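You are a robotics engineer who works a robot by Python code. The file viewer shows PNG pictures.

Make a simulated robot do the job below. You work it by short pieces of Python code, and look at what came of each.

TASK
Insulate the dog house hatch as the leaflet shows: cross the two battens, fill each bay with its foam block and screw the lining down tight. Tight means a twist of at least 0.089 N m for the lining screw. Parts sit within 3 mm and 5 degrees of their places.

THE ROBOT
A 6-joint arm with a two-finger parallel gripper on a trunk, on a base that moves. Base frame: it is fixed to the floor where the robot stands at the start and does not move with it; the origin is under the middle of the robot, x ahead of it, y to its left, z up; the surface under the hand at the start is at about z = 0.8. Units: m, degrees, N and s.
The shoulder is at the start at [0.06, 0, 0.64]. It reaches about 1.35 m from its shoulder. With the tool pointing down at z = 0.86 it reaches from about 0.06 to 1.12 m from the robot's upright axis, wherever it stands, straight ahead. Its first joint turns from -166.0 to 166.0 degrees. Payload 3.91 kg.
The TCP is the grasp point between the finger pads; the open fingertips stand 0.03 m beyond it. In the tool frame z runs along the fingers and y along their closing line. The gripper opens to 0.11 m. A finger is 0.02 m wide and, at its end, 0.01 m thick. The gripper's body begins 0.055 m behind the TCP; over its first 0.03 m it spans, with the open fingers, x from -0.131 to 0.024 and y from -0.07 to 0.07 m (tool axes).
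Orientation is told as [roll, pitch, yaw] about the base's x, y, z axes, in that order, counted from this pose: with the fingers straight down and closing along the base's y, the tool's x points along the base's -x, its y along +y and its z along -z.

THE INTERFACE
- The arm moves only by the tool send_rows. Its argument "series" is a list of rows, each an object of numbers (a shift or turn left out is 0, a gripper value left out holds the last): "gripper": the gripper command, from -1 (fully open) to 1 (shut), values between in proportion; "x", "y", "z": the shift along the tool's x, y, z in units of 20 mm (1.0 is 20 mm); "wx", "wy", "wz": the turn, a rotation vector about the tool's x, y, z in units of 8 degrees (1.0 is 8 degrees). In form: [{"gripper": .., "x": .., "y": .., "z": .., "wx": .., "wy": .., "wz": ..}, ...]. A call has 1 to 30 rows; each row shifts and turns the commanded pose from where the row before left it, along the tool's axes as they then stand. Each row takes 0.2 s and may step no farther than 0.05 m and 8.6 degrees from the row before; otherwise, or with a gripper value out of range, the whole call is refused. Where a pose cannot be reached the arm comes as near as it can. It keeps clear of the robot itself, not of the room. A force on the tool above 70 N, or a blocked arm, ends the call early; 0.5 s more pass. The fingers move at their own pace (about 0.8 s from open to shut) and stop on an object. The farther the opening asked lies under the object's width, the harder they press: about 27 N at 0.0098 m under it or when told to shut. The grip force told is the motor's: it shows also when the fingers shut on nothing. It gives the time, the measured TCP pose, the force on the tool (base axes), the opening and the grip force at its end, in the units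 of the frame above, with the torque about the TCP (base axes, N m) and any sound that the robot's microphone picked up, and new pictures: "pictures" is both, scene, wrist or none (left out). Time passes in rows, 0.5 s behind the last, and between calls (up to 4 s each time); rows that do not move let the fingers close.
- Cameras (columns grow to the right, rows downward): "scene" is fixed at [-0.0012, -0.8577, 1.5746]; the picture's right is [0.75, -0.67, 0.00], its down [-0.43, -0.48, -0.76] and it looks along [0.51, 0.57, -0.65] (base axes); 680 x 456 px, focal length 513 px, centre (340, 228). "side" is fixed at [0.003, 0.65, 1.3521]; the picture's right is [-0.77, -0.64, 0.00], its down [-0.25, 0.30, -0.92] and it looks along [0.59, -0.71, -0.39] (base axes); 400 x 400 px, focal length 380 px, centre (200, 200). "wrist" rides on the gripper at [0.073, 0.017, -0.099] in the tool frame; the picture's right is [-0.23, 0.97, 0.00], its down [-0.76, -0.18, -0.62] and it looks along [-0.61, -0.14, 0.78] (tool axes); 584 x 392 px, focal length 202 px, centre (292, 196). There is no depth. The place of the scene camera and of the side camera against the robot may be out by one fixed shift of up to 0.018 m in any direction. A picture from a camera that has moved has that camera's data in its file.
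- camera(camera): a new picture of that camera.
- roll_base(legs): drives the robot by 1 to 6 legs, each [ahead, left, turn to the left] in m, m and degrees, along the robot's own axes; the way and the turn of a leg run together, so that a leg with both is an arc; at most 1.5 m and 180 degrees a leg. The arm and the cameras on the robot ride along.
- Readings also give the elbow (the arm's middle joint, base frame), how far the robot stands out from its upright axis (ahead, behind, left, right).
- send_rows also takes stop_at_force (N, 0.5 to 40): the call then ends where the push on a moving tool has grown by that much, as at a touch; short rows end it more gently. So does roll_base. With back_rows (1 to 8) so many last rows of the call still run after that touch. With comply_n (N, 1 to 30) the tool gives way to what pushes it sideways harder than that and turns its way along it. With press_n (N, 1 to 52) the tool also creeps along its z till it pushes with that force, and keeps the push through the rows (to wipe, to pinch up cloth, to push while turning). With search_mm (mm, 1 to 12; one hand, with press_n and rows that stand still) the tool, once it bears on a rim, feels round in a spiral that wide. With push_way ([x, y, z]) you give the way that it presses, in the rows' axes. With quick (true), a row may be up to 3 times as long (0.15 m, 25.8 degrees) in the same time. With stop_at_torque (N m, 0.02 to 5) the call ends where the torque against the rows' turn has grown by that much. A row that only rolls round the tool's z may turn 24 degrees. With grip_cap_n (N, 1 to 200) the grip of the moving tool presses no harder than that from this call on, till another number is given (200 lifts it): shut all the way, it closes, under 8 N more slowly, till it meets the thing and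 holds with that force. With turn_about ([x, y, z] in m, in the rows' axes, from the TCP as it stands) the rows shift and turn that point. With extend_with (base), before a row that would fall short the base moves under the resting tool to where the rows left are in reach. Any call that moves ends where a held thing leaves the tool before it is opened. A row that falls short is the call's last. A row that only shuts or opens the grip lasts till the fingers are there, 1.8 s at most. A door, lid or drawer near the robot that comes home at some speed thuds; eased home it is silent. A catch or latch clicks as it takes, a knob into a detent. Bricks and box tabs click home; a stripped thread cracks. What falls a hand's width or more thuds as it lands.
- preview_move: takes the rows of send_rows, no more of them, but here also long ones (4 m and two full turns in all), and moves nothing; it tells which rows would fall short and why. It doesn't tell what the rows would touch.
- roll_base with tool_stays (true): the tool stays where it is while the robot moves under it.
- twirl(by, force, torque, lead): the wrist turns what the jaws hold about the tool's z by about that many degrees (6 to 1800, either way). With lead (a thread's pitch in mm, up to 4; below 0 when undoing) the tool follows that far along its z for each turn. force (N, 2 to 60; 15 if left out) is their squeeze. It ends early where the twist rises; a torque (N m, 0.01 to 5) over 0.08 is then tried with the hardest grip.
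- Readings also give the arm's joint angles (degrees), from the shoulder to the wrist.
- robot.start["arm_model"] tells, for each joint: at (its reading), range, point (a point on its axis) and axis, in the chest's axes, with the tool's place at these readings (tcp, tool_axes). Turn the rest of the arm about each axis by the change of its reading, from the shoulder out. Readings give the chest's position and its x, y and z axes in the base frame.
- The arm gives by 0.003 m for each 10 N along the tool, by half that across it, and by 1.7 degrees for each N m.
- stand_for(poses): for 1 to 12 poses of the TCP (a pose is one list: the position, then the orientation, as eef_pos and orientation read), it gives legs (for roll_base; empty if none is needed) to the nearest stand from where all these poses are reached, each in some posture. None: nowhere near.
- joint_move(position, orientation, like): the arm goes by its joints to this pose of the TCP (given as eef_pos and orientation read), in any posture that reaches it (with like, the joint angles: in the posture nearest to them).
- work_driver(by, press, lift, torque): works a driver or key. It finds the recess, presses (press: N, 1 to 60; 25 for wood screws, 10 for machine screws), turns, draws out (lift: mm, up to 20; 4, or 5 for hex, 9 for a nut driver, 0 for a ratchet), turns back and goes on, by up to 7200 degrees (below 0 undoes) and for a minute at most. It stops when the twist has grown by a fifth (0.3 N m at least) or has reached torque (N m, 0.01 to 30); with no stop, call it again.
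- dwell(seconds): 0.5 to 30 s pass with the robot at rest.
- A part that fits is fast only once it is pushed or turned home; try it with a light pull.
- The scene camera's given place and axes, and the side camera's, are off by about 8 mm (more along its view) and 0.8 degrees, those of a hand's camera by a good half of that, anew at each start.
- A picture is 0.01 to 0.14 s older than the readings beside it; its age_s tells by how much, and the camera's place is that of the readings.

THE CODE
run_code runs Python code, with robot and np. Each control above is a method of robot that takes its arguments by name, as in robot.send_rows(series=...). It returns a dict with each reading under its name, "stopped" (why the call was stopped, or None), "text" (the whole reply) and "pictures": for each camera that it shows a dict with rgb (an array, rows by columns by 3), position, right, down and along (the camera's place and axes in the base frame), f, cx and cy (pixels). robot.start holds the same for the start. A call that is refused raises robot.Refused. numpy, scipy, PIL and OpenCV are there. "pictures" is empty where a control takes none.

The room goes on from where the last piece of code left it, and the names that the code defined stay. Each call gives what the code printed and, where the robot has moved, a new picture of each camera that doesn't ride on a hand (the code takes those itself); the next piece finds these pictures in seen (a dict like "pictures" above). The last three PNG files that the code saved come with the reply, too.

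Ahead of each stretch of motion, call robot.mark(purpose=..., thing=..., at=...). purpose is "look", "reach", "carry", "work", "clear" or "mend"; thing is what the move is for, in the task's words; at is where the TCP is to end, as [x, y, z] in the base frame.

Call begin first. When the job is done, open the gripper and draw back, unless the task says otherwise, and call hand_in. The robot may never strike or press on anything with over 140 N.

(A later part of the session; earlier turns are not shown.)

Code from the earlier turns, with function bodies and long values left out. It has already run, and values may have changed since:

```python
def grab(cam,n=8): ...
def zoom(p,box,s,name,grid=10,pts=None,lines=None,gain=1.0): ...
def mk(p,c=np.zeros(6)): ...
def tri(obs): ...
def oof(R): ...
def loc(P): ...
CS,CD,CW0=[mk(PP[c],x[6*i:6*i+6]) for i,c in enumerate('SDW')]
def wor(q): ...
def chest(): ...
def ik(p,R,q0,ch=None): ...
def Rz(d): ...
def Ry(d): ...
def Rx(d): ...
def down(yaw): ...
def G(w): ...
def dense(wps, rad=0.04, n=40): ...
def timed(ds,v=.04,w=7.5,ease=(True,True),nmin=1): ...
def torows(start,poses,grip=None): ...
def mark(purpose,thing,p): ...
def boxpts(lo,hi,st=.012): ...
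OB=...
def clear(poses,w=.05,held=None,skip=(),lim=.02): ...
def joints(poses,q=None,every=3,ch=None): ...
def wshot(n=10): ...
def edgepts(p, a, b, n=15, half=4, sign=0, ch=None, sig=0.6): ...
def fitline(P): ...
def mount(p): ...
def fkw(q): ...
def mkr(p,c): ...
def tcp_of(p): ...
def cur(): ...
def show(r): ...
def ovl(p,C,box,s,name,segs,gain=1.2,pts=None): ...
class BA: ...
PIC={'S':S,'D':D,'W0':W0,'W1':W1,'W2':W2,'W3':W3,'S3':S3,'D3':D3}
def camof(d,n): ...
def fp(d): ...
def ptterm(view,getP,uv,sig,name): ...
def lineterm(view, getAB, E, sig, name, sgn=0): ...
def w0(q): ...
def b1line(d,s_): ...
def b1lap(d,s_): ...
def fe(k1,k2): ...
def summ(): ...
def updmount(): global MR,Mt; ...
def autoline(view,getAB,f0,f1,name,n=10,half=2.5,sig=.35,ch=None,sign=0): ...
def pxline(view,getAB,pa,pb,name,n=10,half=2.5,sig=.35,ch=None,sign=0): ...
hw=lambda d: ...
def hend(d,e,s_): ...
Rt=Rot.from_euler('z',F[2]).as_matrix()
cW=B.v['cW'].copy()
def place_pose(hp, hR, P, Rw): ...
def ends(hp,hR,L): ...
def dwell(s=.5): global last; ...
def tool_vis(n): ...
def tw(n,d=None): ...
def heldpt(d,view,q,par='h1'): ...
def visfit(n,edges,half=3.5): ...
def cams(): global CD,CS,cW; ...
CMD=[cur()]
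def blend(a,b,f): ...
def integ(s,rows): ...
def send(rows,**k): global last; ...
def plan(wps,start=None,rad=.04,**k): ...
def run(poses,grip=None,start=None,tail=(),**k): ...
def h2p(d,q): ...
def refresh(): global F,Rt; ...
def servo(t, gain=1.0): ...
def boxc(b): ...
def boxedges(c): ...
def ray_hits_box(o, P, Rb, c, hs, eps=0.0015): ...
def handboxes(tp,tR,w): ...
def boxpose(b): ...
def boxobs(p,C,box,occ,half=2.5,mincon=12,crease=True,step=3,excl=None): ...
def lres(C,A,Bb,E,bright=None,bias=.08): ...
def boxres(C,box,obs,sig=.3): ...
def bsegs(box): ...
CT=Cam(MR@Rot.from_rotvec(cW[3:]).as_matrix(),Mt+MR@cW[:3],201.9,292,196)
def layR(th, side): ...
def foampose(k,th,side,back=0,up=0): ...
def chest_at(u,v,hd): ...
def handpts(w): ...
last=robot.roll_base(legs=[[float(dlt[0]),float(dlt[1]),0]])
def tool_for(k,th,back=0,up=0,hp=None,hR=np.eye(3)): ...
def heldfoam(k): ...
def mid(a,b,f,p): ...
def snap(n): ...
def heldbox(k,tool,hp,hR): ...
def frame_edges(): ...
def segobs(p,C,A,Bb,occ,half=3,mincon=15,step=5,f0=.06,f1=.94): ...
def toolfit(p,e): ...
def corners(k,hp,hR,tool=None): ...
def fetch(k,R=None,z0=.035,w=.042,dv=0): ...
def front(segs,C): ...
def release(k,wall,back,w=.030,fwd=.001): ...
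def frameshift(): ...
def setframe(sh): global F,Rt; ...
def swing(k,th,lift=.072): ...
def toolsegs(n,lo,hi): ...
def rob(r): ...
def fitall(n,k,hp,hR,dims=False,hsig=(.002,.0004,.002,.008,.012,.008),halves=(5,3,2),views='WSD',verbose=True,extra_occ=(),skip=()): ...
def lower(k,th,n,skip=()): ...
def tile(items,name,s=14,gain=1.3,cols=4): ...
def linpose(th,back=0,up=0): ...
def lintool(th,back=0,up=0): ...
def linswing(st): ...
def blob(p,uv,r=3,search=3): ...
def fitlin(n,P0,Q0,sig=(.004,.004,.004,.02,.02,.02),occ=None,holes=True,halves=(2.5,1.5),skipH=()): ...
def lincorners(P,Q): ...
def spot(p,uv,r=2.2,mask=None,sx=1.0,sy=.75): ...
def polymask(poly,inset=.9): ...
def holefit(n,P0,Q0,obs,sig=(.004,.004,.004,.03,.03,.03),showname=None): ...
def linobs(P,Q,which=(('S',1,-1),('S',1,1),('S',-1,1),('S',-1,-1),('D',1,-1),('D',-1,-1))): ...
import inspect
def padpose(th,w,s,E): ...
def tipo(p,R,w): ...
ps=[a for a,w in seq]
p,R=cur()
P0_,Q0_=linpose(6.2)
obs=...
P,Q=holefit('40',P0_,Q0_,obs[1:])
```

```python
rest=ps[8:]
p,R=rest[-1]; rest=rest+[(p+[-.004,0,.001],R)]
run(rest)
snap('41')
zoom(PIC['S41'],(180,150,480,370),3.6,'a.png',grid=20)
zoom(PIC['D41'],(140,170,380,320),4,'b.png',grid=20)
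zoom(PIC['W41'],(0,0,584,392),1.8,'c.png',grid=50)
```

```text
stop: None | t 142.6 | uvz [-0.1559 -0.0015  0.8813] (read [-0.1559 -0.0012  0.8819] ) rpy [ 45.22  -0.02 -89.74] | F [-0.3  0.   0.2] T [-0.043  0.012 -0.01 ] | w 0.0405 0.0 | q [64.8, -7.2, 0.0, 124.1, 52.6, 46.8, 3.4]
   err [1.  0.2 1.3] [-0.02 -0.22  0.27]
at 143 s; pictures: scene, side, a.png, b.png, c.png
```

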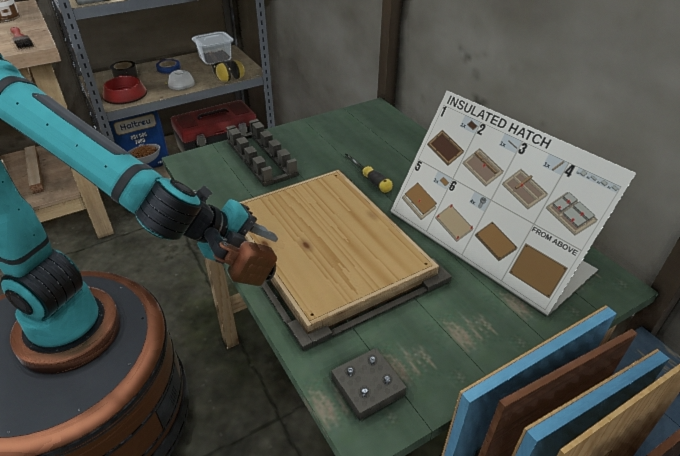

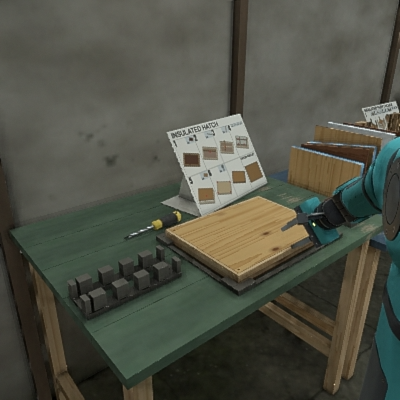

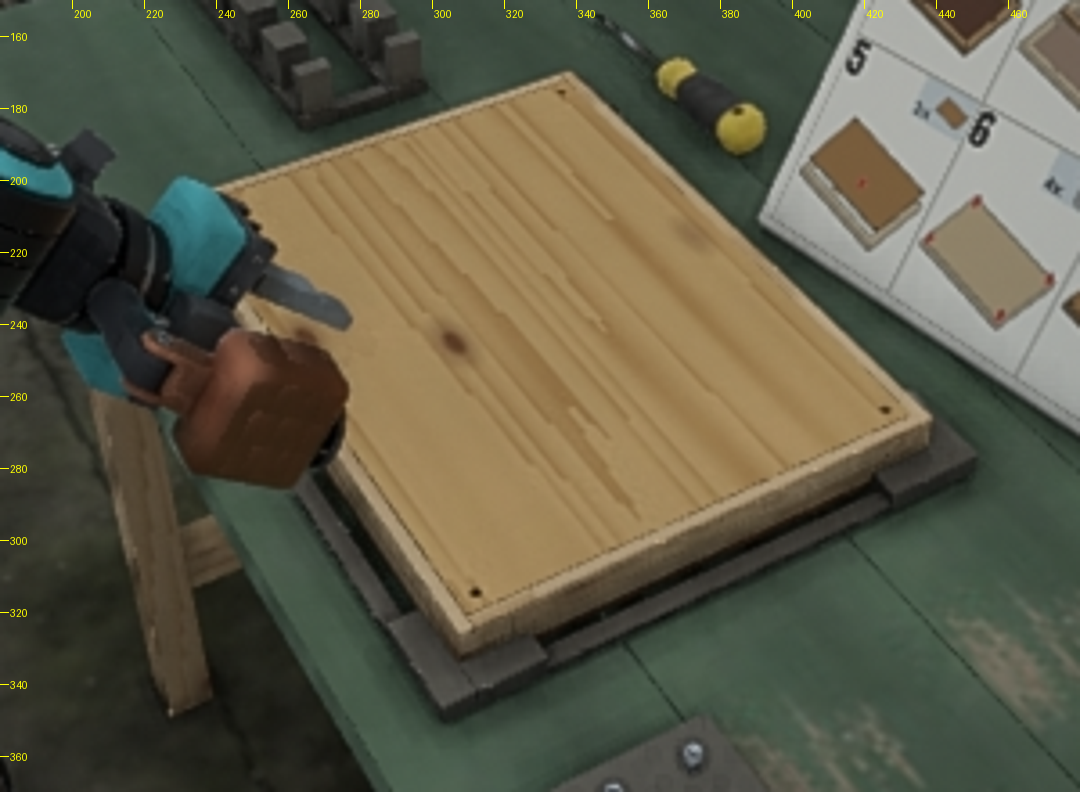

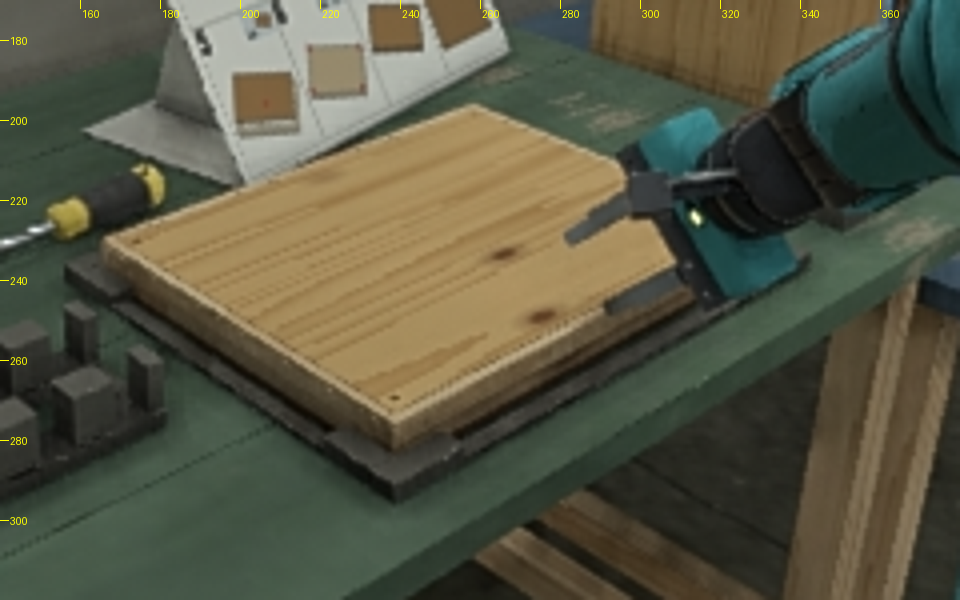

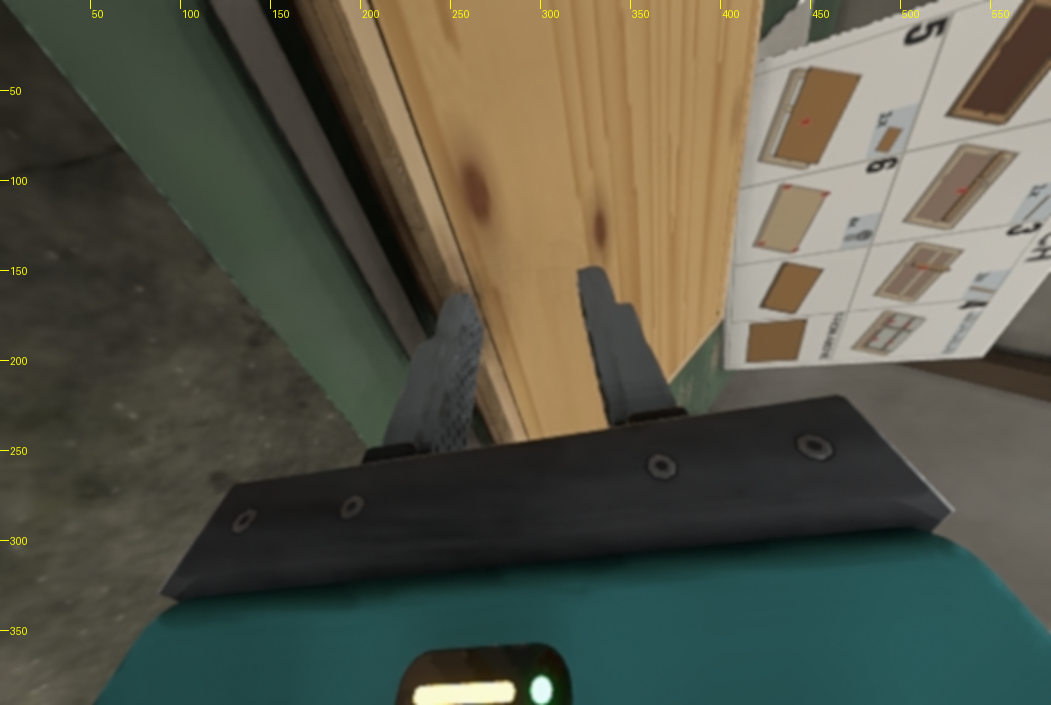

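```python
P0_,Q0_=linpose(0)
P,Q=holefit('41',P0_,Q0_,linobs(P0_,Q0_,(('S',1,1),('S',-1,1),('S',-1,-1),('D',1,-1),('D',-1,1),('D',1,1)))); lincorners(P,Q)
S=grab('scene',16);D=grab('side',16);PIC['S41']=S;PIC['D41']=D
zoom(S,(330,340,410,420),12,'a.png',grid=10,gain=1.4)
zoom(S,(335,140,405,200),14,'b.png',grid=10,gain=1.3)
zoom(D,(115,200,190,245),14,'c.png',grid=10,gain=1.3)
```

```text
S 1 1 [335.98 175.82] 106; S -1 1 [425.98 263.87] 116; S -1 -1 [312.14 314.58] 95; D 1 -1 [238.73 269.43] 84; D -1 1 [260.41 192.72] 73; D 1 1 [174.14 230.22] 64; 
hole res px [ 0.82  0.2   0.93 -1.84 -0.6  -0.41  0.45  0.52  0.04  3.35  1.62 -0.88] [0.0002 0.0003 0.0003 0.002  0.001  0.0015]
far-bot [array([ 0.1387, -0.1962,  0.8392]), array([0.1417, 0.1859, 0.8298])]
near-bot [array([-0.144 , -0.1941,  0.8347]), array([-0.141 ,  0.188 ,  0.8253])]
at 143 s; pictures: a.png, b.png, c.png
```

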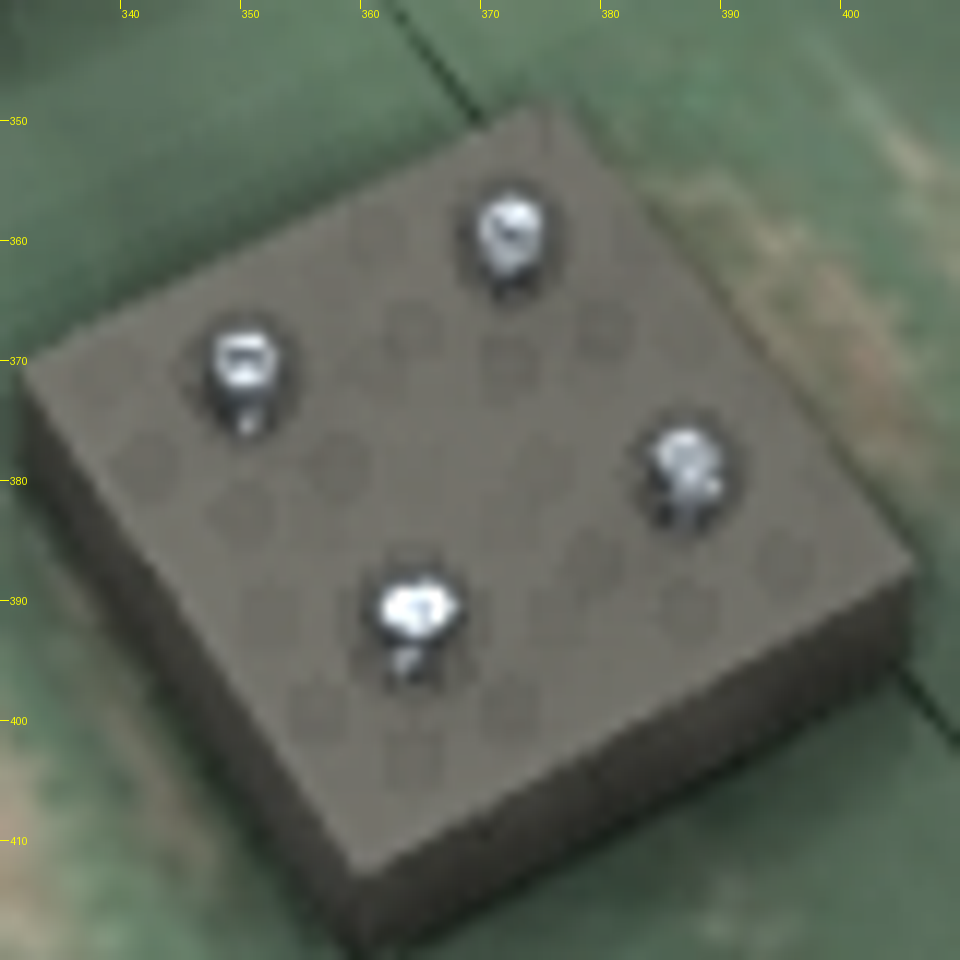

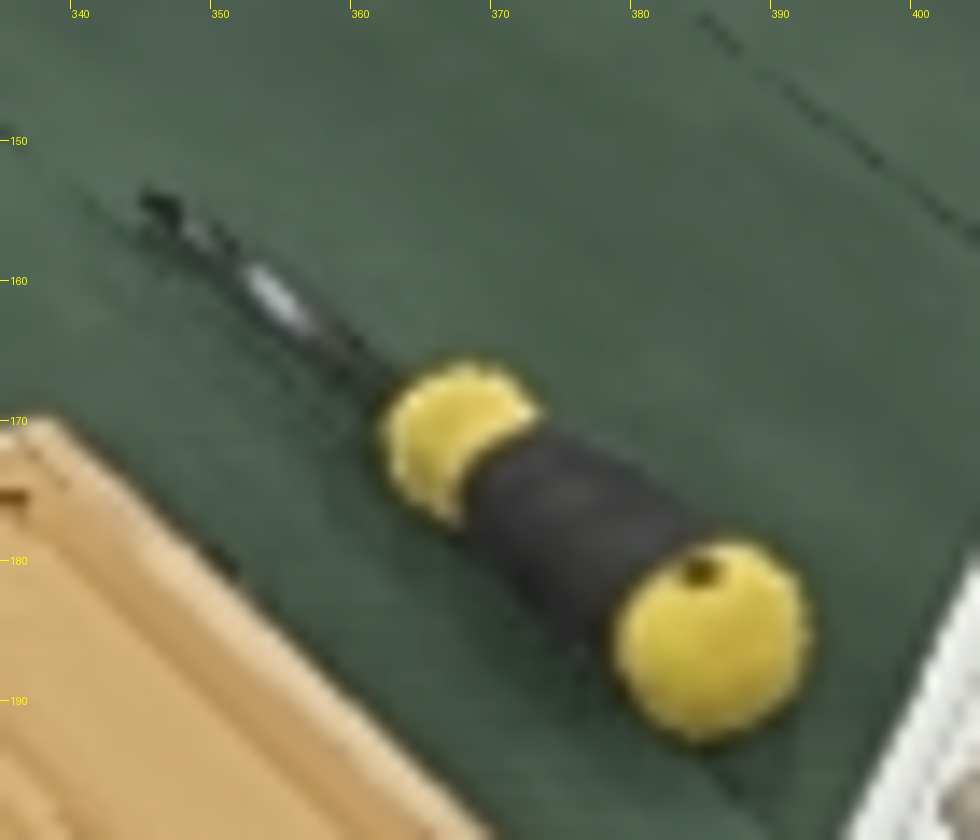

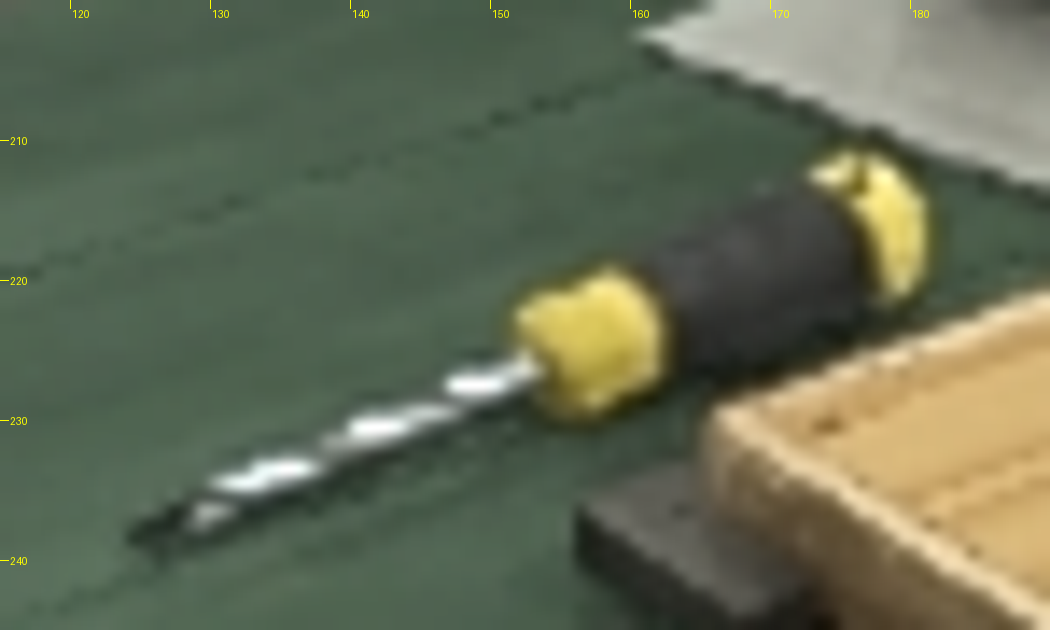

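```python
P,Q=holefit('41',P0_,Q0_,linobs(P0_,Q0_,(('S',1,1),('S',-1,1),('S',-1,-1),('D',1,-1),('D',1,1)))); lincorners(P,Q)
for uv in [(335.98,175.82),(425.98,263.87),(312.14,314.58)]: print(loc(CS.onz(uv,.8342)).round(4))
for uv in [(238.73,269.43),(174.14,230.22)]: print(loc(CD.onz(uv,.8342)).round(4))
for uv in [(372.5,359),(350.4,370),(387.2,378.5),(364.7,390.7)]: print([loc(CS.onz(uv,z)).round(4) for z in (.828,.832,.835)])
print([k for k in PIC.keys()])
for uv in [(375.3,348.5),(331.5,371.3),(360,413),(406.5,387)]: print(loc(CS.onz(uv,.82)).round(4))
```

```text
S 1 1 [335.97 175.81] 103; S -1 1 [425.97 263.86] 117; S -1 -1 [312.17 314.62] 96; D 1 -1 [238.72 269.43] 85; D 1 1 [174.14 230.23] 63; 
hole res px [-0.12 -0.11  0.03 -0.02  0.05  0.02 -0.27 -0.03  0.37  0.13] [0.0003 0.0003 0.0004 0.0021 0.0012 0.0019]
far-bot [array([ 0.1414, -0.1915,  0.8286]), array([0.1415, 0.1907, 0.8281])]
near-bot [array([-0.1414, -0.1915,  0.8291]), array([-0.1413,  0.1907,  0.8285])]
[0.1305 0.1791 0.8342]
[ 0.1307 -0.1816  0.8342]
[-0.1309 -0.181   0.8342]
[-0.1316  0.1805  0.8342]
[0.1313 0.1817 0.8342]
[array([-0.0862, -0.3139,  0.828 ]), array([-0.0879, -0.3161,  0.832 ]), array([-0.0892, -0.3178,  0.835 ])]
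[array([-0.13  , -0.3133,  0.828 ]), array([-0.1314, -0.3155,  0.832 ]), array([-0.1325, -0.3172,  0.835 ])]
[array([-0.0863, -0.3579,  0.828 ]), array([-0.088 , -0.3599,  0.832 ]), array([-0.0893, -0.3614,  0.835 ])]
[array([-0.1304, -0.358 ,  0.828 ]), array([-0.1319, -0.36  ,  0.832 ]), array([-0.133 , -0.3615,  0.835 ])]
['S', 'D', 'W0', 'W1', 'W2', 'W3', 'S3', 'D3', 'W4', 'S4', 'D4', 'W5', 'W7', 'W8', 'S8', 'W9', 'S9', 'D9', 'W10', 'W11', 'W12', 'W13', 'W14', 'S14', 'D14', 'W15', 'S15', 'D15', 'W16', 'S16', 'D16', 'W17', 'S17', 'D17', 'W18', 'S18', 'D18', 'W19', 'S19', 'D19', 'W20', 'S20', 'D20', 'W21', 'S21', 'D21', 'W22', 'S22', 'D22', 'W23', 'S23', 'D23', 'W24', 'S24', 'D24', 'W25', 'S25', 'D25', 'W26', 'S26', 'D26', 'W27', 'S27', 'D27', 'W28', 'S28', 'D28', 'W29', 'S29', 'D29', 'W30', 'S30', 'D30', 'W31', 'S31', 'D31', 'W32', 'S32', 'D32', 'W33', 'S33', 'D33', 'W34', 'S34', 'D34', 'Sx', 'Dx', 'W35', 'S35', 'D35', 'W36', 'S36', 'D36', 'W37', 'S37', 'D37', 'W38', 'S38', 'D38', 'W39', 'S39', 'D39', 'W40', 'S40', 'D40', 'W41', 'S41', 'D41']
[-0.0665 -0.2936  0.82  ]
[-0.1558 -0.2948  0.82  ]
[-0.1551 -0.3833  0.82  ]
[-0.0647 -0.3831  0.82  ]
at 143 s; pictures: none, as the robot has not moved
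```

```python
OB['lid']=((-.15,-.2,.8),(.15,.2,.834))
for k in ('wN','wF','wL','wR','bl','bs','in1','in2','in3','in4','rN','rF'): OB.pop(k,None)
SC=[np.array(a) for a in [(-.0885,-.317),(-.132,-.3165),(-.0886,-.3607),(-.1325,-.3608)]]
HO=[np.array(a) for a in [(-.1309,-.1813),(.1309,-.1813),(.1309,.1807),(-.1309,.1807)]]
q=last['joint angles']
for yaw in (-135,-90,-45,0):
    print('yaw',yaw)
    for a in [SC[0]]+HO:
        p=np.r_[a,.865]; ps_=plan([(p,down(yaw))])
        qq=np.array(q)
        for pp,RR in ps_: qq,e=ik(wor(pp),Rt@RR,qq,None)
        print('  ',a,qq.round(0),round(e,4))
print(robot.start['arm_model'])
print(loc(CS.pos) if hasattr(CS,'pos') else CS.__dict__, CT.__dict__)
```

```text
yaw -135
   [-0.0885 -0.317 ] [65. 28.  0. 75. -0. 78. 80.] 0.0
   [-0.1309 -0.1813] [62. 15.  0. 94. -0. 71. 83.] 0.0
   [ 0.1309 -0.1813] [49. 33.  0. 65. -0. 81. 96.] 0.0
   [0.1309 0.1807] [ 27.  16.   0.  92.  -0.  72. 119.] 0.0
   [-0.1309  0.1807] [ 35.  -7.   0. 119.  -0.  68. 110.] 0.0
yaw -90
   [-0.0885 -0.317 ] [65. 28.  0. 75. -0. 78. 35.] 0.0
   [-0.1309 -0.1813] [62. 15.  0. 94. -0. 71. 38.] 0.0
   [ 0.1309 -0.1813] [49. 33.  0. 65. -0. 81. 51.] 0.0
   [0.1309 0.1807] [27. 16.  0. 92. -0. 72. 74.] 0.0
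   [-0.1309  0.1807] [ 35.  -7.   0. 119.  -0.  68.  65.] 0.0
yaw -45
   [-0.0885 -0.317 ] [ 65.  28.   0.  75.  -0.  78. -10.] 0.0
   [-0.1309 -0.1813] [62. 15.  0. 94. -0. 71. -7.] 0.0
   [ 0.1309 -0.1813] [49. 33.  0. 65. -0. 81.  6.] 0.0
   [0.1309 0.1807] [27. 16.  0. 92. -0. 72. 29.] 0.0
   [-0.1309  0.1807] [ 35.  -7.   0. 119.  -0.  68.  20.] 0.0
yaw 0
   [-0.0885 -0.317 ] [ 65.  28.   0.  75.  -0.  78. -55.] 0.0
   [-0.1309 -0.1813] [ 62.  15.   0.  94.  -0.  71. -52.] 0.0
   [ 0.1309 -0.1813] [ 49.  33.   0.  65.  -0.  81. -39.] 0.0
   [0.1309 0.1807] [ 27.  16.   0.  92.  -0.  72. -16.] 0.0
   [-0.1309  0.1807] [ 35.  -7.   0. 119.  -0.  68. -25.] 0.0
{'at': [4.67, -7.17, 0.0, 95.14, -0.06, 91.86, -4.63], 'range': [[-164.0, 164.0], [-84.0, 118.0], [0.0, 0.0], [2.0, 147.0], [-164.0, 164.0], [-115.0, 115.0], [-172.0, 172.0]], 'point': [[-0.0012, 0.0001, -0.1493], [-0.0015, 0.0001, 0.0007], [-0.0241, 0.0019, 0.1771], [-0.031, 0.0024, 0.5945], [0.1417, -0.0117, 0.6474], [0.5123, -0.042, 0.6614], [0.5126, -0.0421, 0.5914]], 'axis': [[0.0024, -0.0001, -1.0], [0.0814, 0.9967, 0.0001], [0.0, 0.0, 0.0], [0.0814, 0.9967, 0.0001], [0.996, -0.0814, 0.0378], [0.0815, 0.9967, -0.0009], [0.0053, -0.0014, -1.0]], 'slides': [False, False, False, False, False, False, False], 'tcp': [0.5133, -0.0422, 0.4564], 'tool_axes': [[-1.0, 0.0007, -0.0053], [0.0007, 1.0, -0.0014], [0.0053, -0.0014, -1.0]]}
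{'R': array([[ 0.7533, -0.4249,  0.5021],
       [-0.6577, -0.4925,  0.57  ],
       [ 0.005 , -0.7596, -0.6504]]), 't': array([-0.0106, -0.8654,  1.5645]), 'f': 512.7, 'cx': 340.0, 'cy': 228.0} {'R': array([[-0.2299, -0.7596, -0.6084],
       [ 0.9732, -0.1804, -0.1424],
       [-0.0016, -0.6248,  0.7808]]), 't': array([ 0.0731,  0.0161, -0.0949]), 'f': 201.9, 'cx': 292, 'cy': 196}
at 143 s; pictures: none, as the robot has not moved
```

```python
YW=-45
tgt=(np.r_[SC[1],.882],down(YW))
a=CMD[0]
ps=plan([mid(a,tgt,.25,(-.16,-.05,.905)),mid(a,tgt,.95,(-.135,-.29,.908)),tgt],v=.04,w=7)
clear(ps,.03); joints(ps,every=0)
mark('reach','lining screw',np.r_[SC[1],.86])
run(ps,grip=lambda i,n:G(.02) if i>=3 else None)
snap('42')
zoom(PIC['S42'],(280,240,460,430),5,'a.png',grid=20,gain=1.3)
zoom(PIC['W42'],(0,0,584,392),1.8,'b.png',grid=50)
zoom(PIC['W42'],(220,90,360,230),7,'c.png',grid=10,gain=1.3)
```

```text
12 rows; near: {('tip', 'lid'): (0.0117, 0), ('tip', 'blk'): (0.012, 11)}
max step 6.4
stop: None | t 145.4 | uvz [-0.132  -0.3178  0.883 ] (read [-0.1312 -0.317   0.8838] ) rpy [  0.01   0.26 -45.03] | F [-0.3  0.7  0.2] T [-0.004 -0.031 -0.02 ] | w 0.0205 0.0 | q [67.8, 24.6, 0.0, 77.2, -0.1, 78.2, -12.4]
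   err [ 0.  -1.3  1. ] [ 0.19  0.18 -0.03]
at 145 s; pictures: scene, side, a.png, b.png, c.png
```

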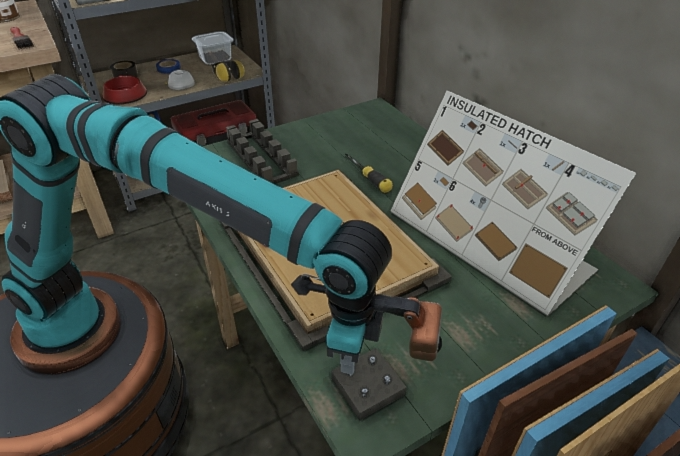

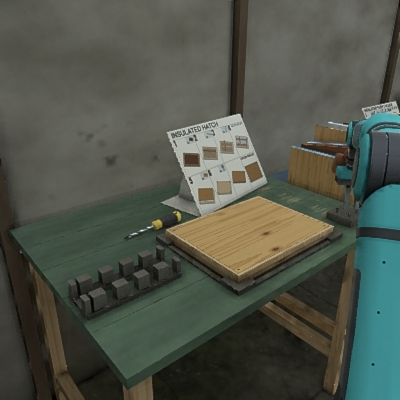

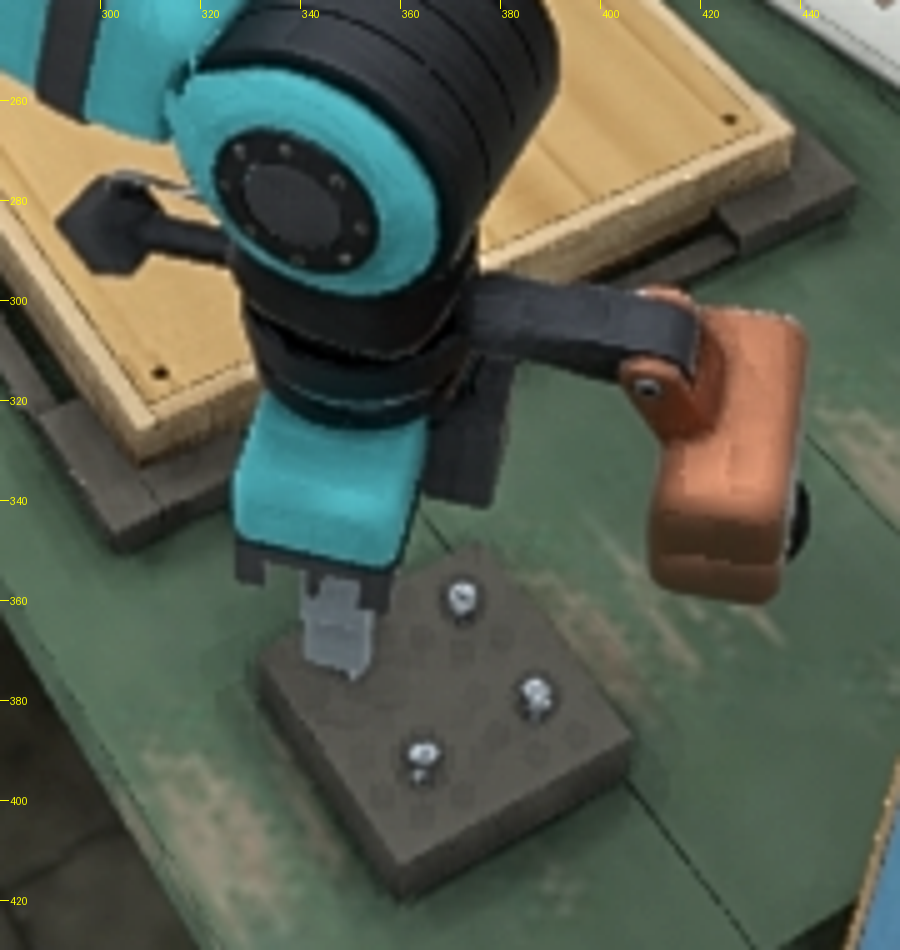

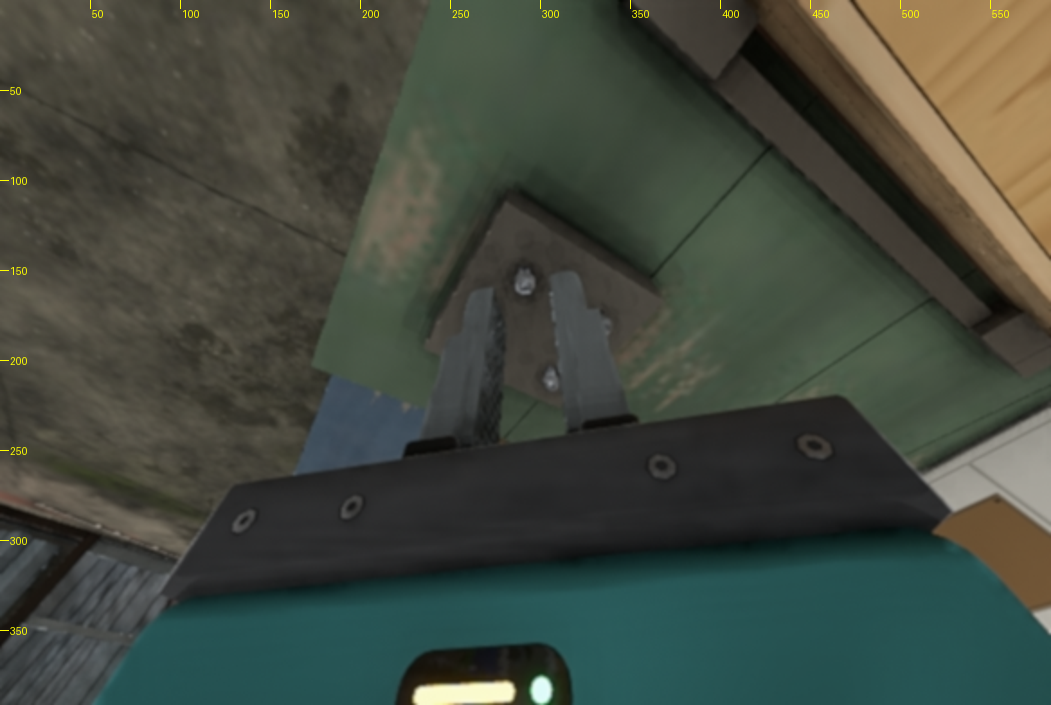

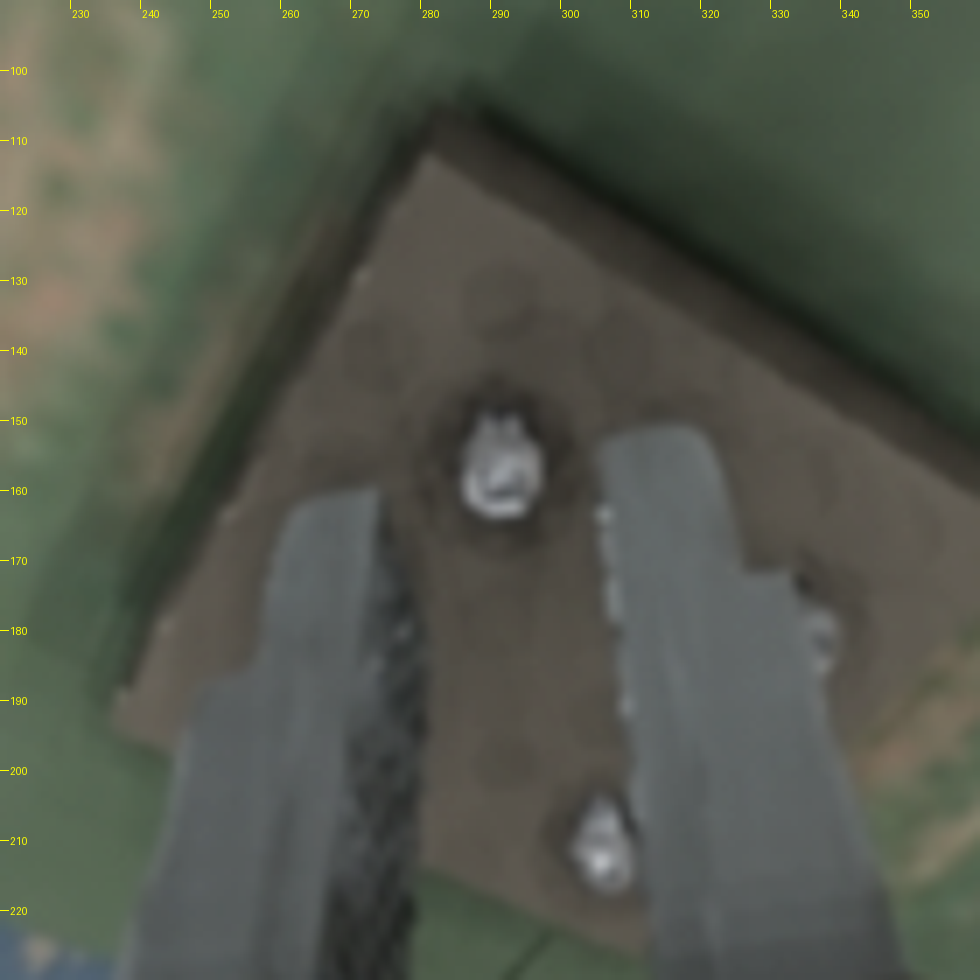

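```python
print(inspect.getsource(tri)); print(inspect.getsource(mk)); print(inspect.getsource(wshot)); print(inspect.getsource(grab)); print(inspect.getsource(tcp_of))
W=grab('wrist',16); PIC['W42']=W
C=mk(W,cW)
for a,b in [((291.6,157.8),(350.4,370)),((306,212.5),(387.2,378.5))]:
    print(tri([C,CS],[a,b]) if True else 0)
zoom(W,(276,140,308,172),30,'a.png',grid=5,gain=1.3)
zoom(W,(290,195,322,227),30,'b.png',grid=5,gain=1.3)
```

```text
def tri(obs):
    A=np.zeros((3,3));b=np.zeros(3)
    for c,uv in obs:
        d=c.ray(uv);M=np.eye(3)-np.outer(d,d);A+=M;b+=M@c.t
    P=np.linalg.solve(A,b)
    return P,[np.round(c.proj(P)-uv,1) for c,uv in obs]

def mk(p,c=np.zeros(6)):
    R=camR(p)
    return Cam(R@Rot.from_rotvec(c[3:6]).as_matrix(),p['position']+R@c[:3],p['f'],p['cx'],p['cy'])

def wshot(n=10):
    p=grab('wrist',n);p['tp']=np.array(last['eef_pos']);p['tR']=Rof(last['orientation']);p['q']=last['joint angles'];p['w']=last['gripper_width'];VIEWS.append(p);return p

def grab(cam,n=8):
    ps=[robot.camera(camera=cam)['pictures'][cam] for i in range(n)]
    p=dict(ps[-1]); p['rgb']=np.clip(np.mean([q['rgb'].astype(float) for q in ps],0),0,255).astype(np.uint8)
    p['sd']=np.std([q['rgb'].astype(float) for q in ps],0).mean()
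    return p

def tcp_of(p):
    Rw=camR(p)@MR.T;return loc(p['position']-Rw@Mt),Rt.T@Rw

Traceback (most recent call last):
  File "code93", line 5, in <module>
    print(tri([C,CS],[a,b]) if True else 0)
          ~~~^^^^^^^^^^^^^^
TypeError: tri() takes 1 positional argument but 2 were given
at 145 s; pictures: none, as the robot has not moved
```

```python
for a,b in [((291.6,157.8),(350.4,370)),((306,212.5),(387.2,378.5))]:
    X,e=tri([(C,a),(CS,b)]); print(loc(X).round(4),e)
for uv,b in [((280.8,111.5),(331.5,371.3)),((235.5,193),(360,413)),((367.5,165),(375.3,348.5))]:
    X,e=tri([(C,uv),(CS,b)]); print('corner',loc(X).round(4),e)
zoom(W,(276,140,308,172),30,'a.png',grid=5,gain=1.3)
zoom(W,(290,195,322,227),30,'b.png',grid=5,gain=1.3)
# leaflet's screw picture
Wl=PIC['W39']; zoom(Wl,(325,110,355,145),26,'c.png',grid=5)
```

```text
[-0.1332 -0.3183  0.8369] [array([-0., -0.]), array([ 0., -0.])]
[-0.0898 -0.3617  0.8354] [array([0.3, 0.2]), array([-0.1,  0.1])]
corner [-0.1563 -0.2964  0.8227] [array([-0.3, -0.4]), array([ 0.2, -0.1])]
corner [-0.1561 -0.3849  0.8235] [array([-0.2, -0.1]), array([ 0.1, -0.1])]
corner [-0.0684 -0.2956  0.8229] [array([0.6, 0.3]), array([-0.2,  0.3])]
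at 145 s; pictures: a.png, b.png, c.png
```

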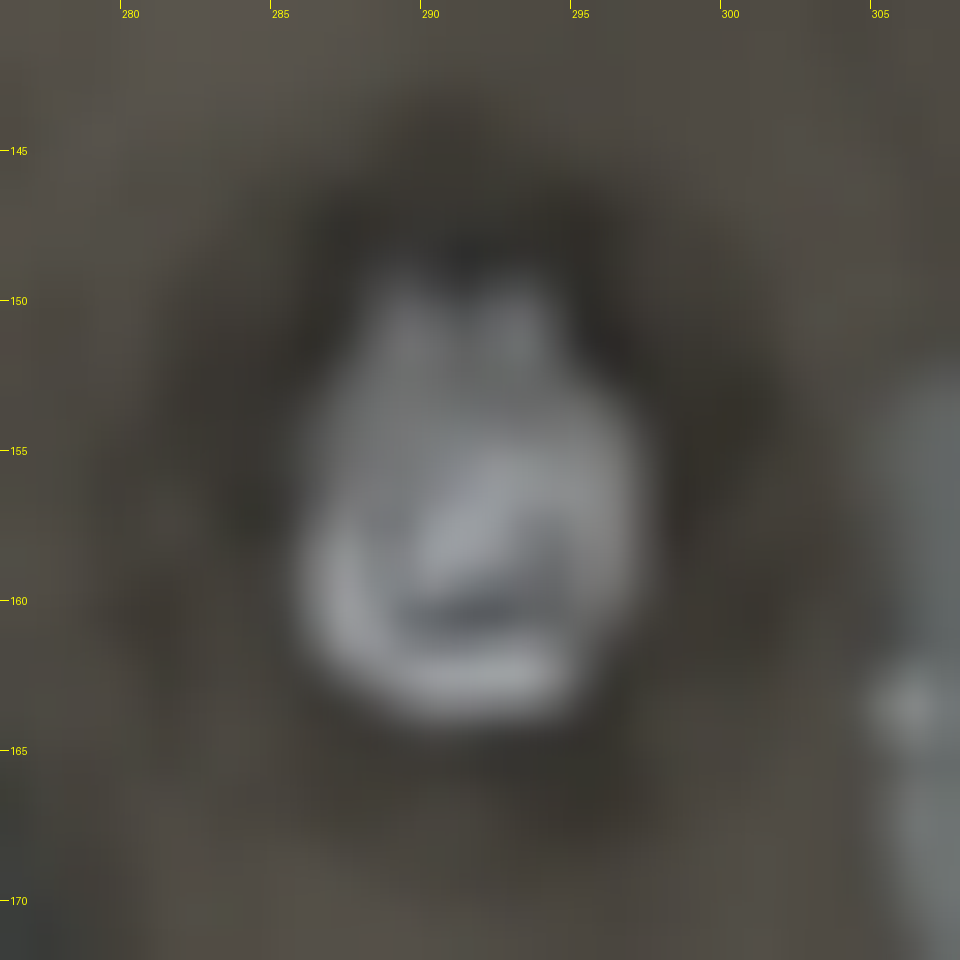

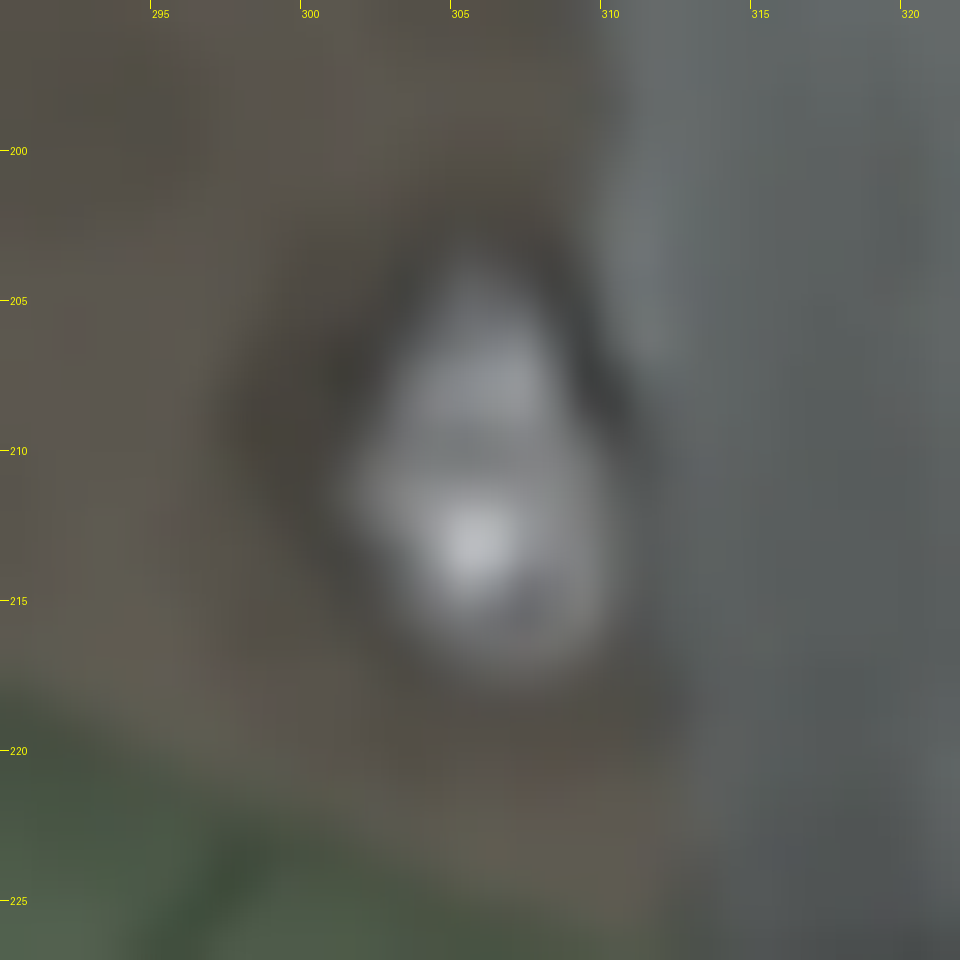

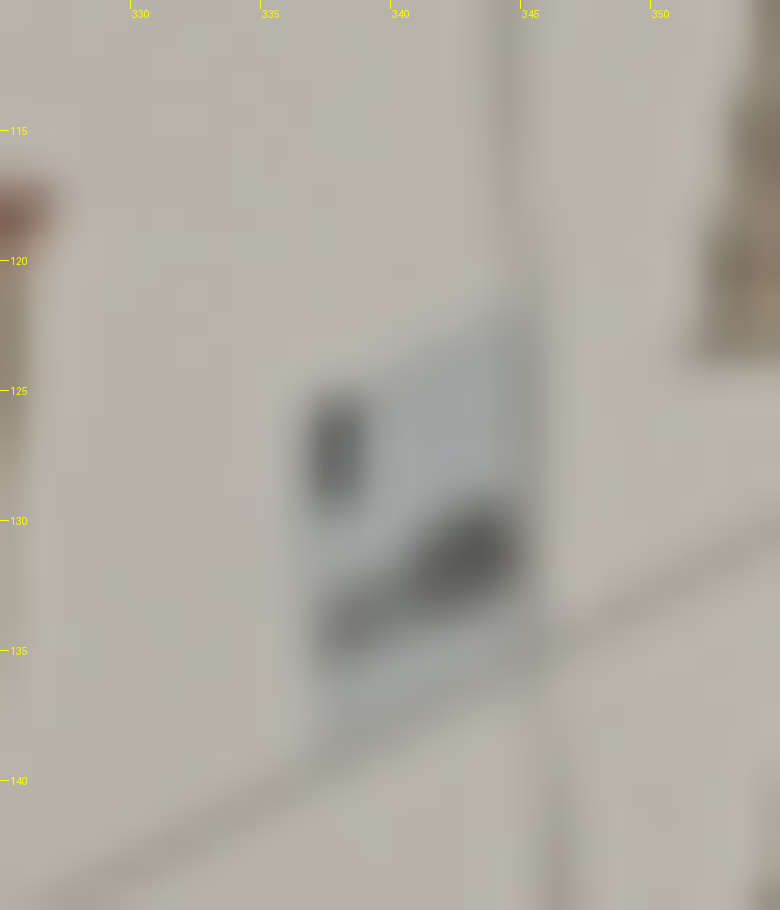

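```python
w=last['gripper_width']
L=[]
for s in (-1,1):
    pts=[(.01,s*w/2,-.02),(.01,s*w/2,.03),(-.01,s*w/2,.03),(-.01,s*w/2,-.02)]
    L+= [(CT.proj(np.array(a)),CT.proj(np.array(b))) for a,b in zip(pts[:-1],pts[1:])]
    pts=[(.01,s*w/2,.03),(.01,s*(w/2+.0105),.03),(.01,s*(w/2+.0105),.003)]
    L+= [(CT.proj(np.array(a)),CT.proj(np.array(b))) for a,b in zip(pts[:-1],pts[1:])]
L+=[(CT.proj(np.array([0,0,.03])),CT.proj(np.array([0,0,.06])))]
zoom(W,(245,135,335,215),11,'a.png',grid=10,gain=1.4,lines=L,pts=[CT.proj(np.array([0,0,z])) for z in (.03,.04,.05,.06)])
p,R=cur()
def intool(uv,zt):
    d=CT.ray(np.array(uv,float)); return CT.t+d*(zt-CT.t[2])/d[2]
for z in (.835,.8365,.838):
    print(z,intool((291.6,158.7),p[2]-z).round(4), loc(C.onz((291.6,158.7),z)).round(4), loc(CS.onz((350.4,370),z)).round(4))
print(p,loc(last['eef_pos']),CMD[0][0])
S=PIC['S42']
L=[]
for s in (-1,1):
    pts=[(.01,s*(w/2+.0105),.003),(.01,s*(w/2+.0105),.03),(-.01,s*(w/2+.0105),.03),(-.01,s*(w/2+.0105),.003)]
    L+= [(CS.proj(wor(p+R@a)),CS.proj(wor(p+R@b))) for a,b in zip(pts[:-1],pts[1:])]
zoom(S,(325,345,375,395),18,'b.png',grid=10,gain=1.4,lines=L)
zoom(PIC['S41'],(468,188,496,216),30,'c.png',grid=10)
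```

```text
0.835 [-0.0015 -0.0016  0.048 ] [-0.1322 -0.3199  0.835 ] [-0.1325 -0.3172  0.835 ]
0.8365 [-0.0007 -0.0014  0.0465] [-0.1326 -0.3192  0.8365] [-0.1331 -0.3181  0.8365]
0.838 [ 0.0001 -0.0013  0.045 ] [-0.1331 -0.3185  0.838 ] [-0.1336 -0.3189  0.838 ]
[-0.132  -0.3178  0.883 ] [-0.1312 -0.317   0.8838] [-0.132  -0.3169  0.8823]
at 145 s; pictures: a.png, b.png, c.png
```

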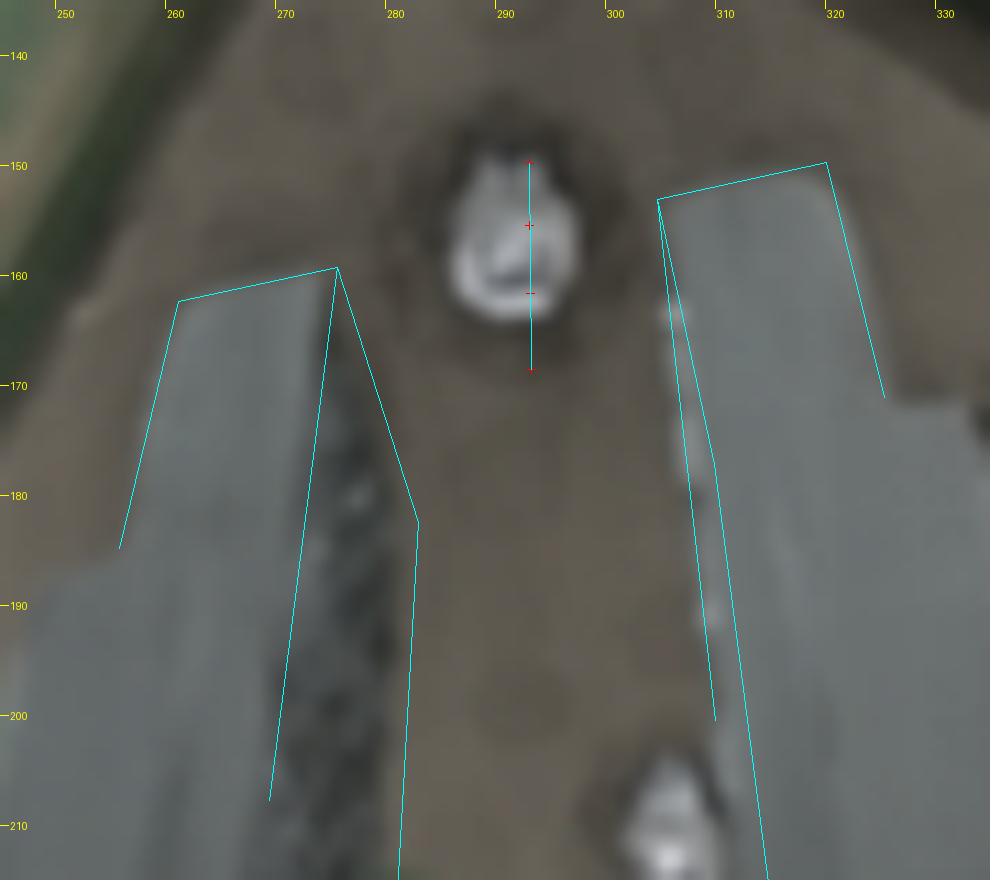

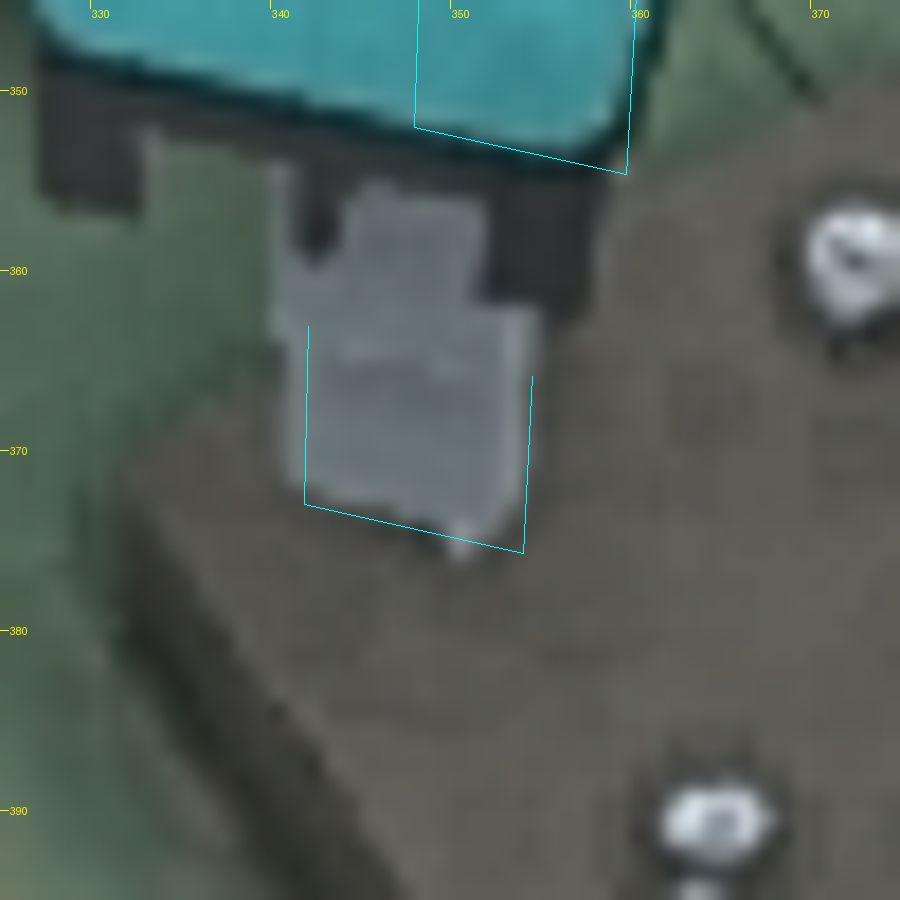

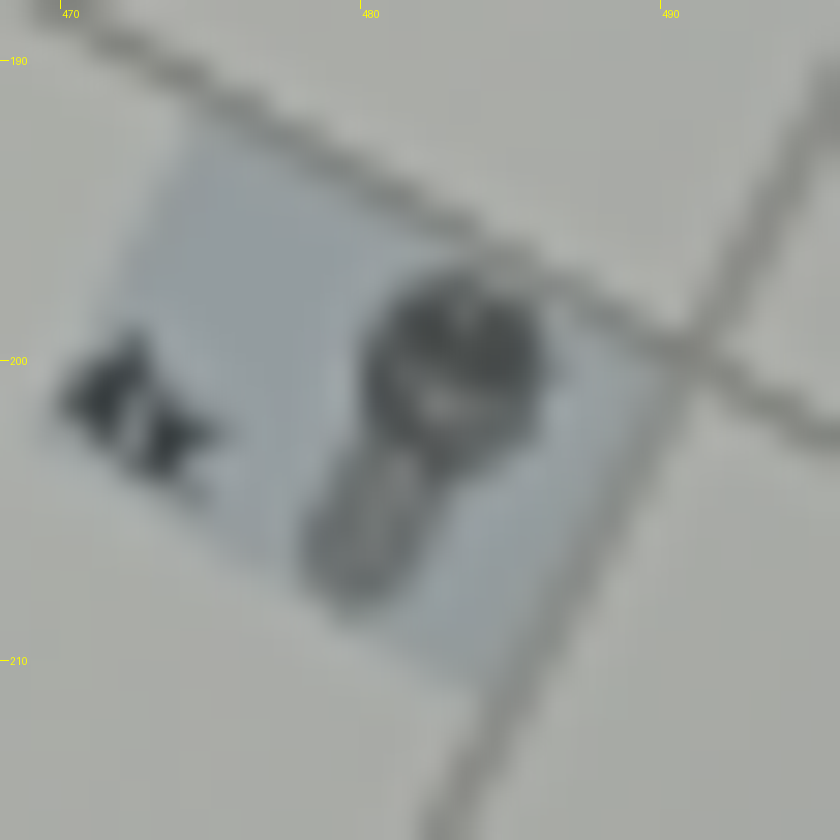

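```python
def rel(d,fr=(.35,.4,.2,.05),grip=None,tail=(),**k):
    d=np.array(d,float);rows=[]
    for f in fr:
        r=dict(x=d[0]*f/.02,y=d[1]*f/.02,z=d[2]*f/.02)
        if grip is not None: r['gripper']=grip
        rows.append({a:float(b) for a,b in r.items()})
    return send(rows+list(tail),**k)
def wz(n,box=(262,140,326,204),s=15,name='a.png',zs=(.02,.03,.04,.05),gain=1.4):
    zoom(PIC['W'+n],box,s,name,grid=5,gain=gain,pts=[CT.proj(np.array([0,0,z])) for z in zs])
rel((-.0007,-.0014,.021),fr=(.3,.4,.22,.08))
snap('43'); wz('43',zs=(.0255,.03,.04))
zoom(PIC['S43'],(325,350,375,400),18,'b.png',grid=10,gain=1.4)
```

```text
stop: None | t 146.5 | uvz [-0.1331 -0.3184  0.8627] (read [-0.133  -0.3172  0.862 ] ) rpy [ -0.04   0.16 -44.98] | F [ 0.1 -0.6 -0.3] T [-0.016 -0.023 -0.01 ] | w 0.0205 0.1 | q [67.9, 25.0, 0.0, 78.9, -0.1, 76.1, -12.4]
   err [-0.6 -0.   1.4] [0.03 0.09 0.03]
at 146 s; pictures: scene, side, a.png, b.png
```

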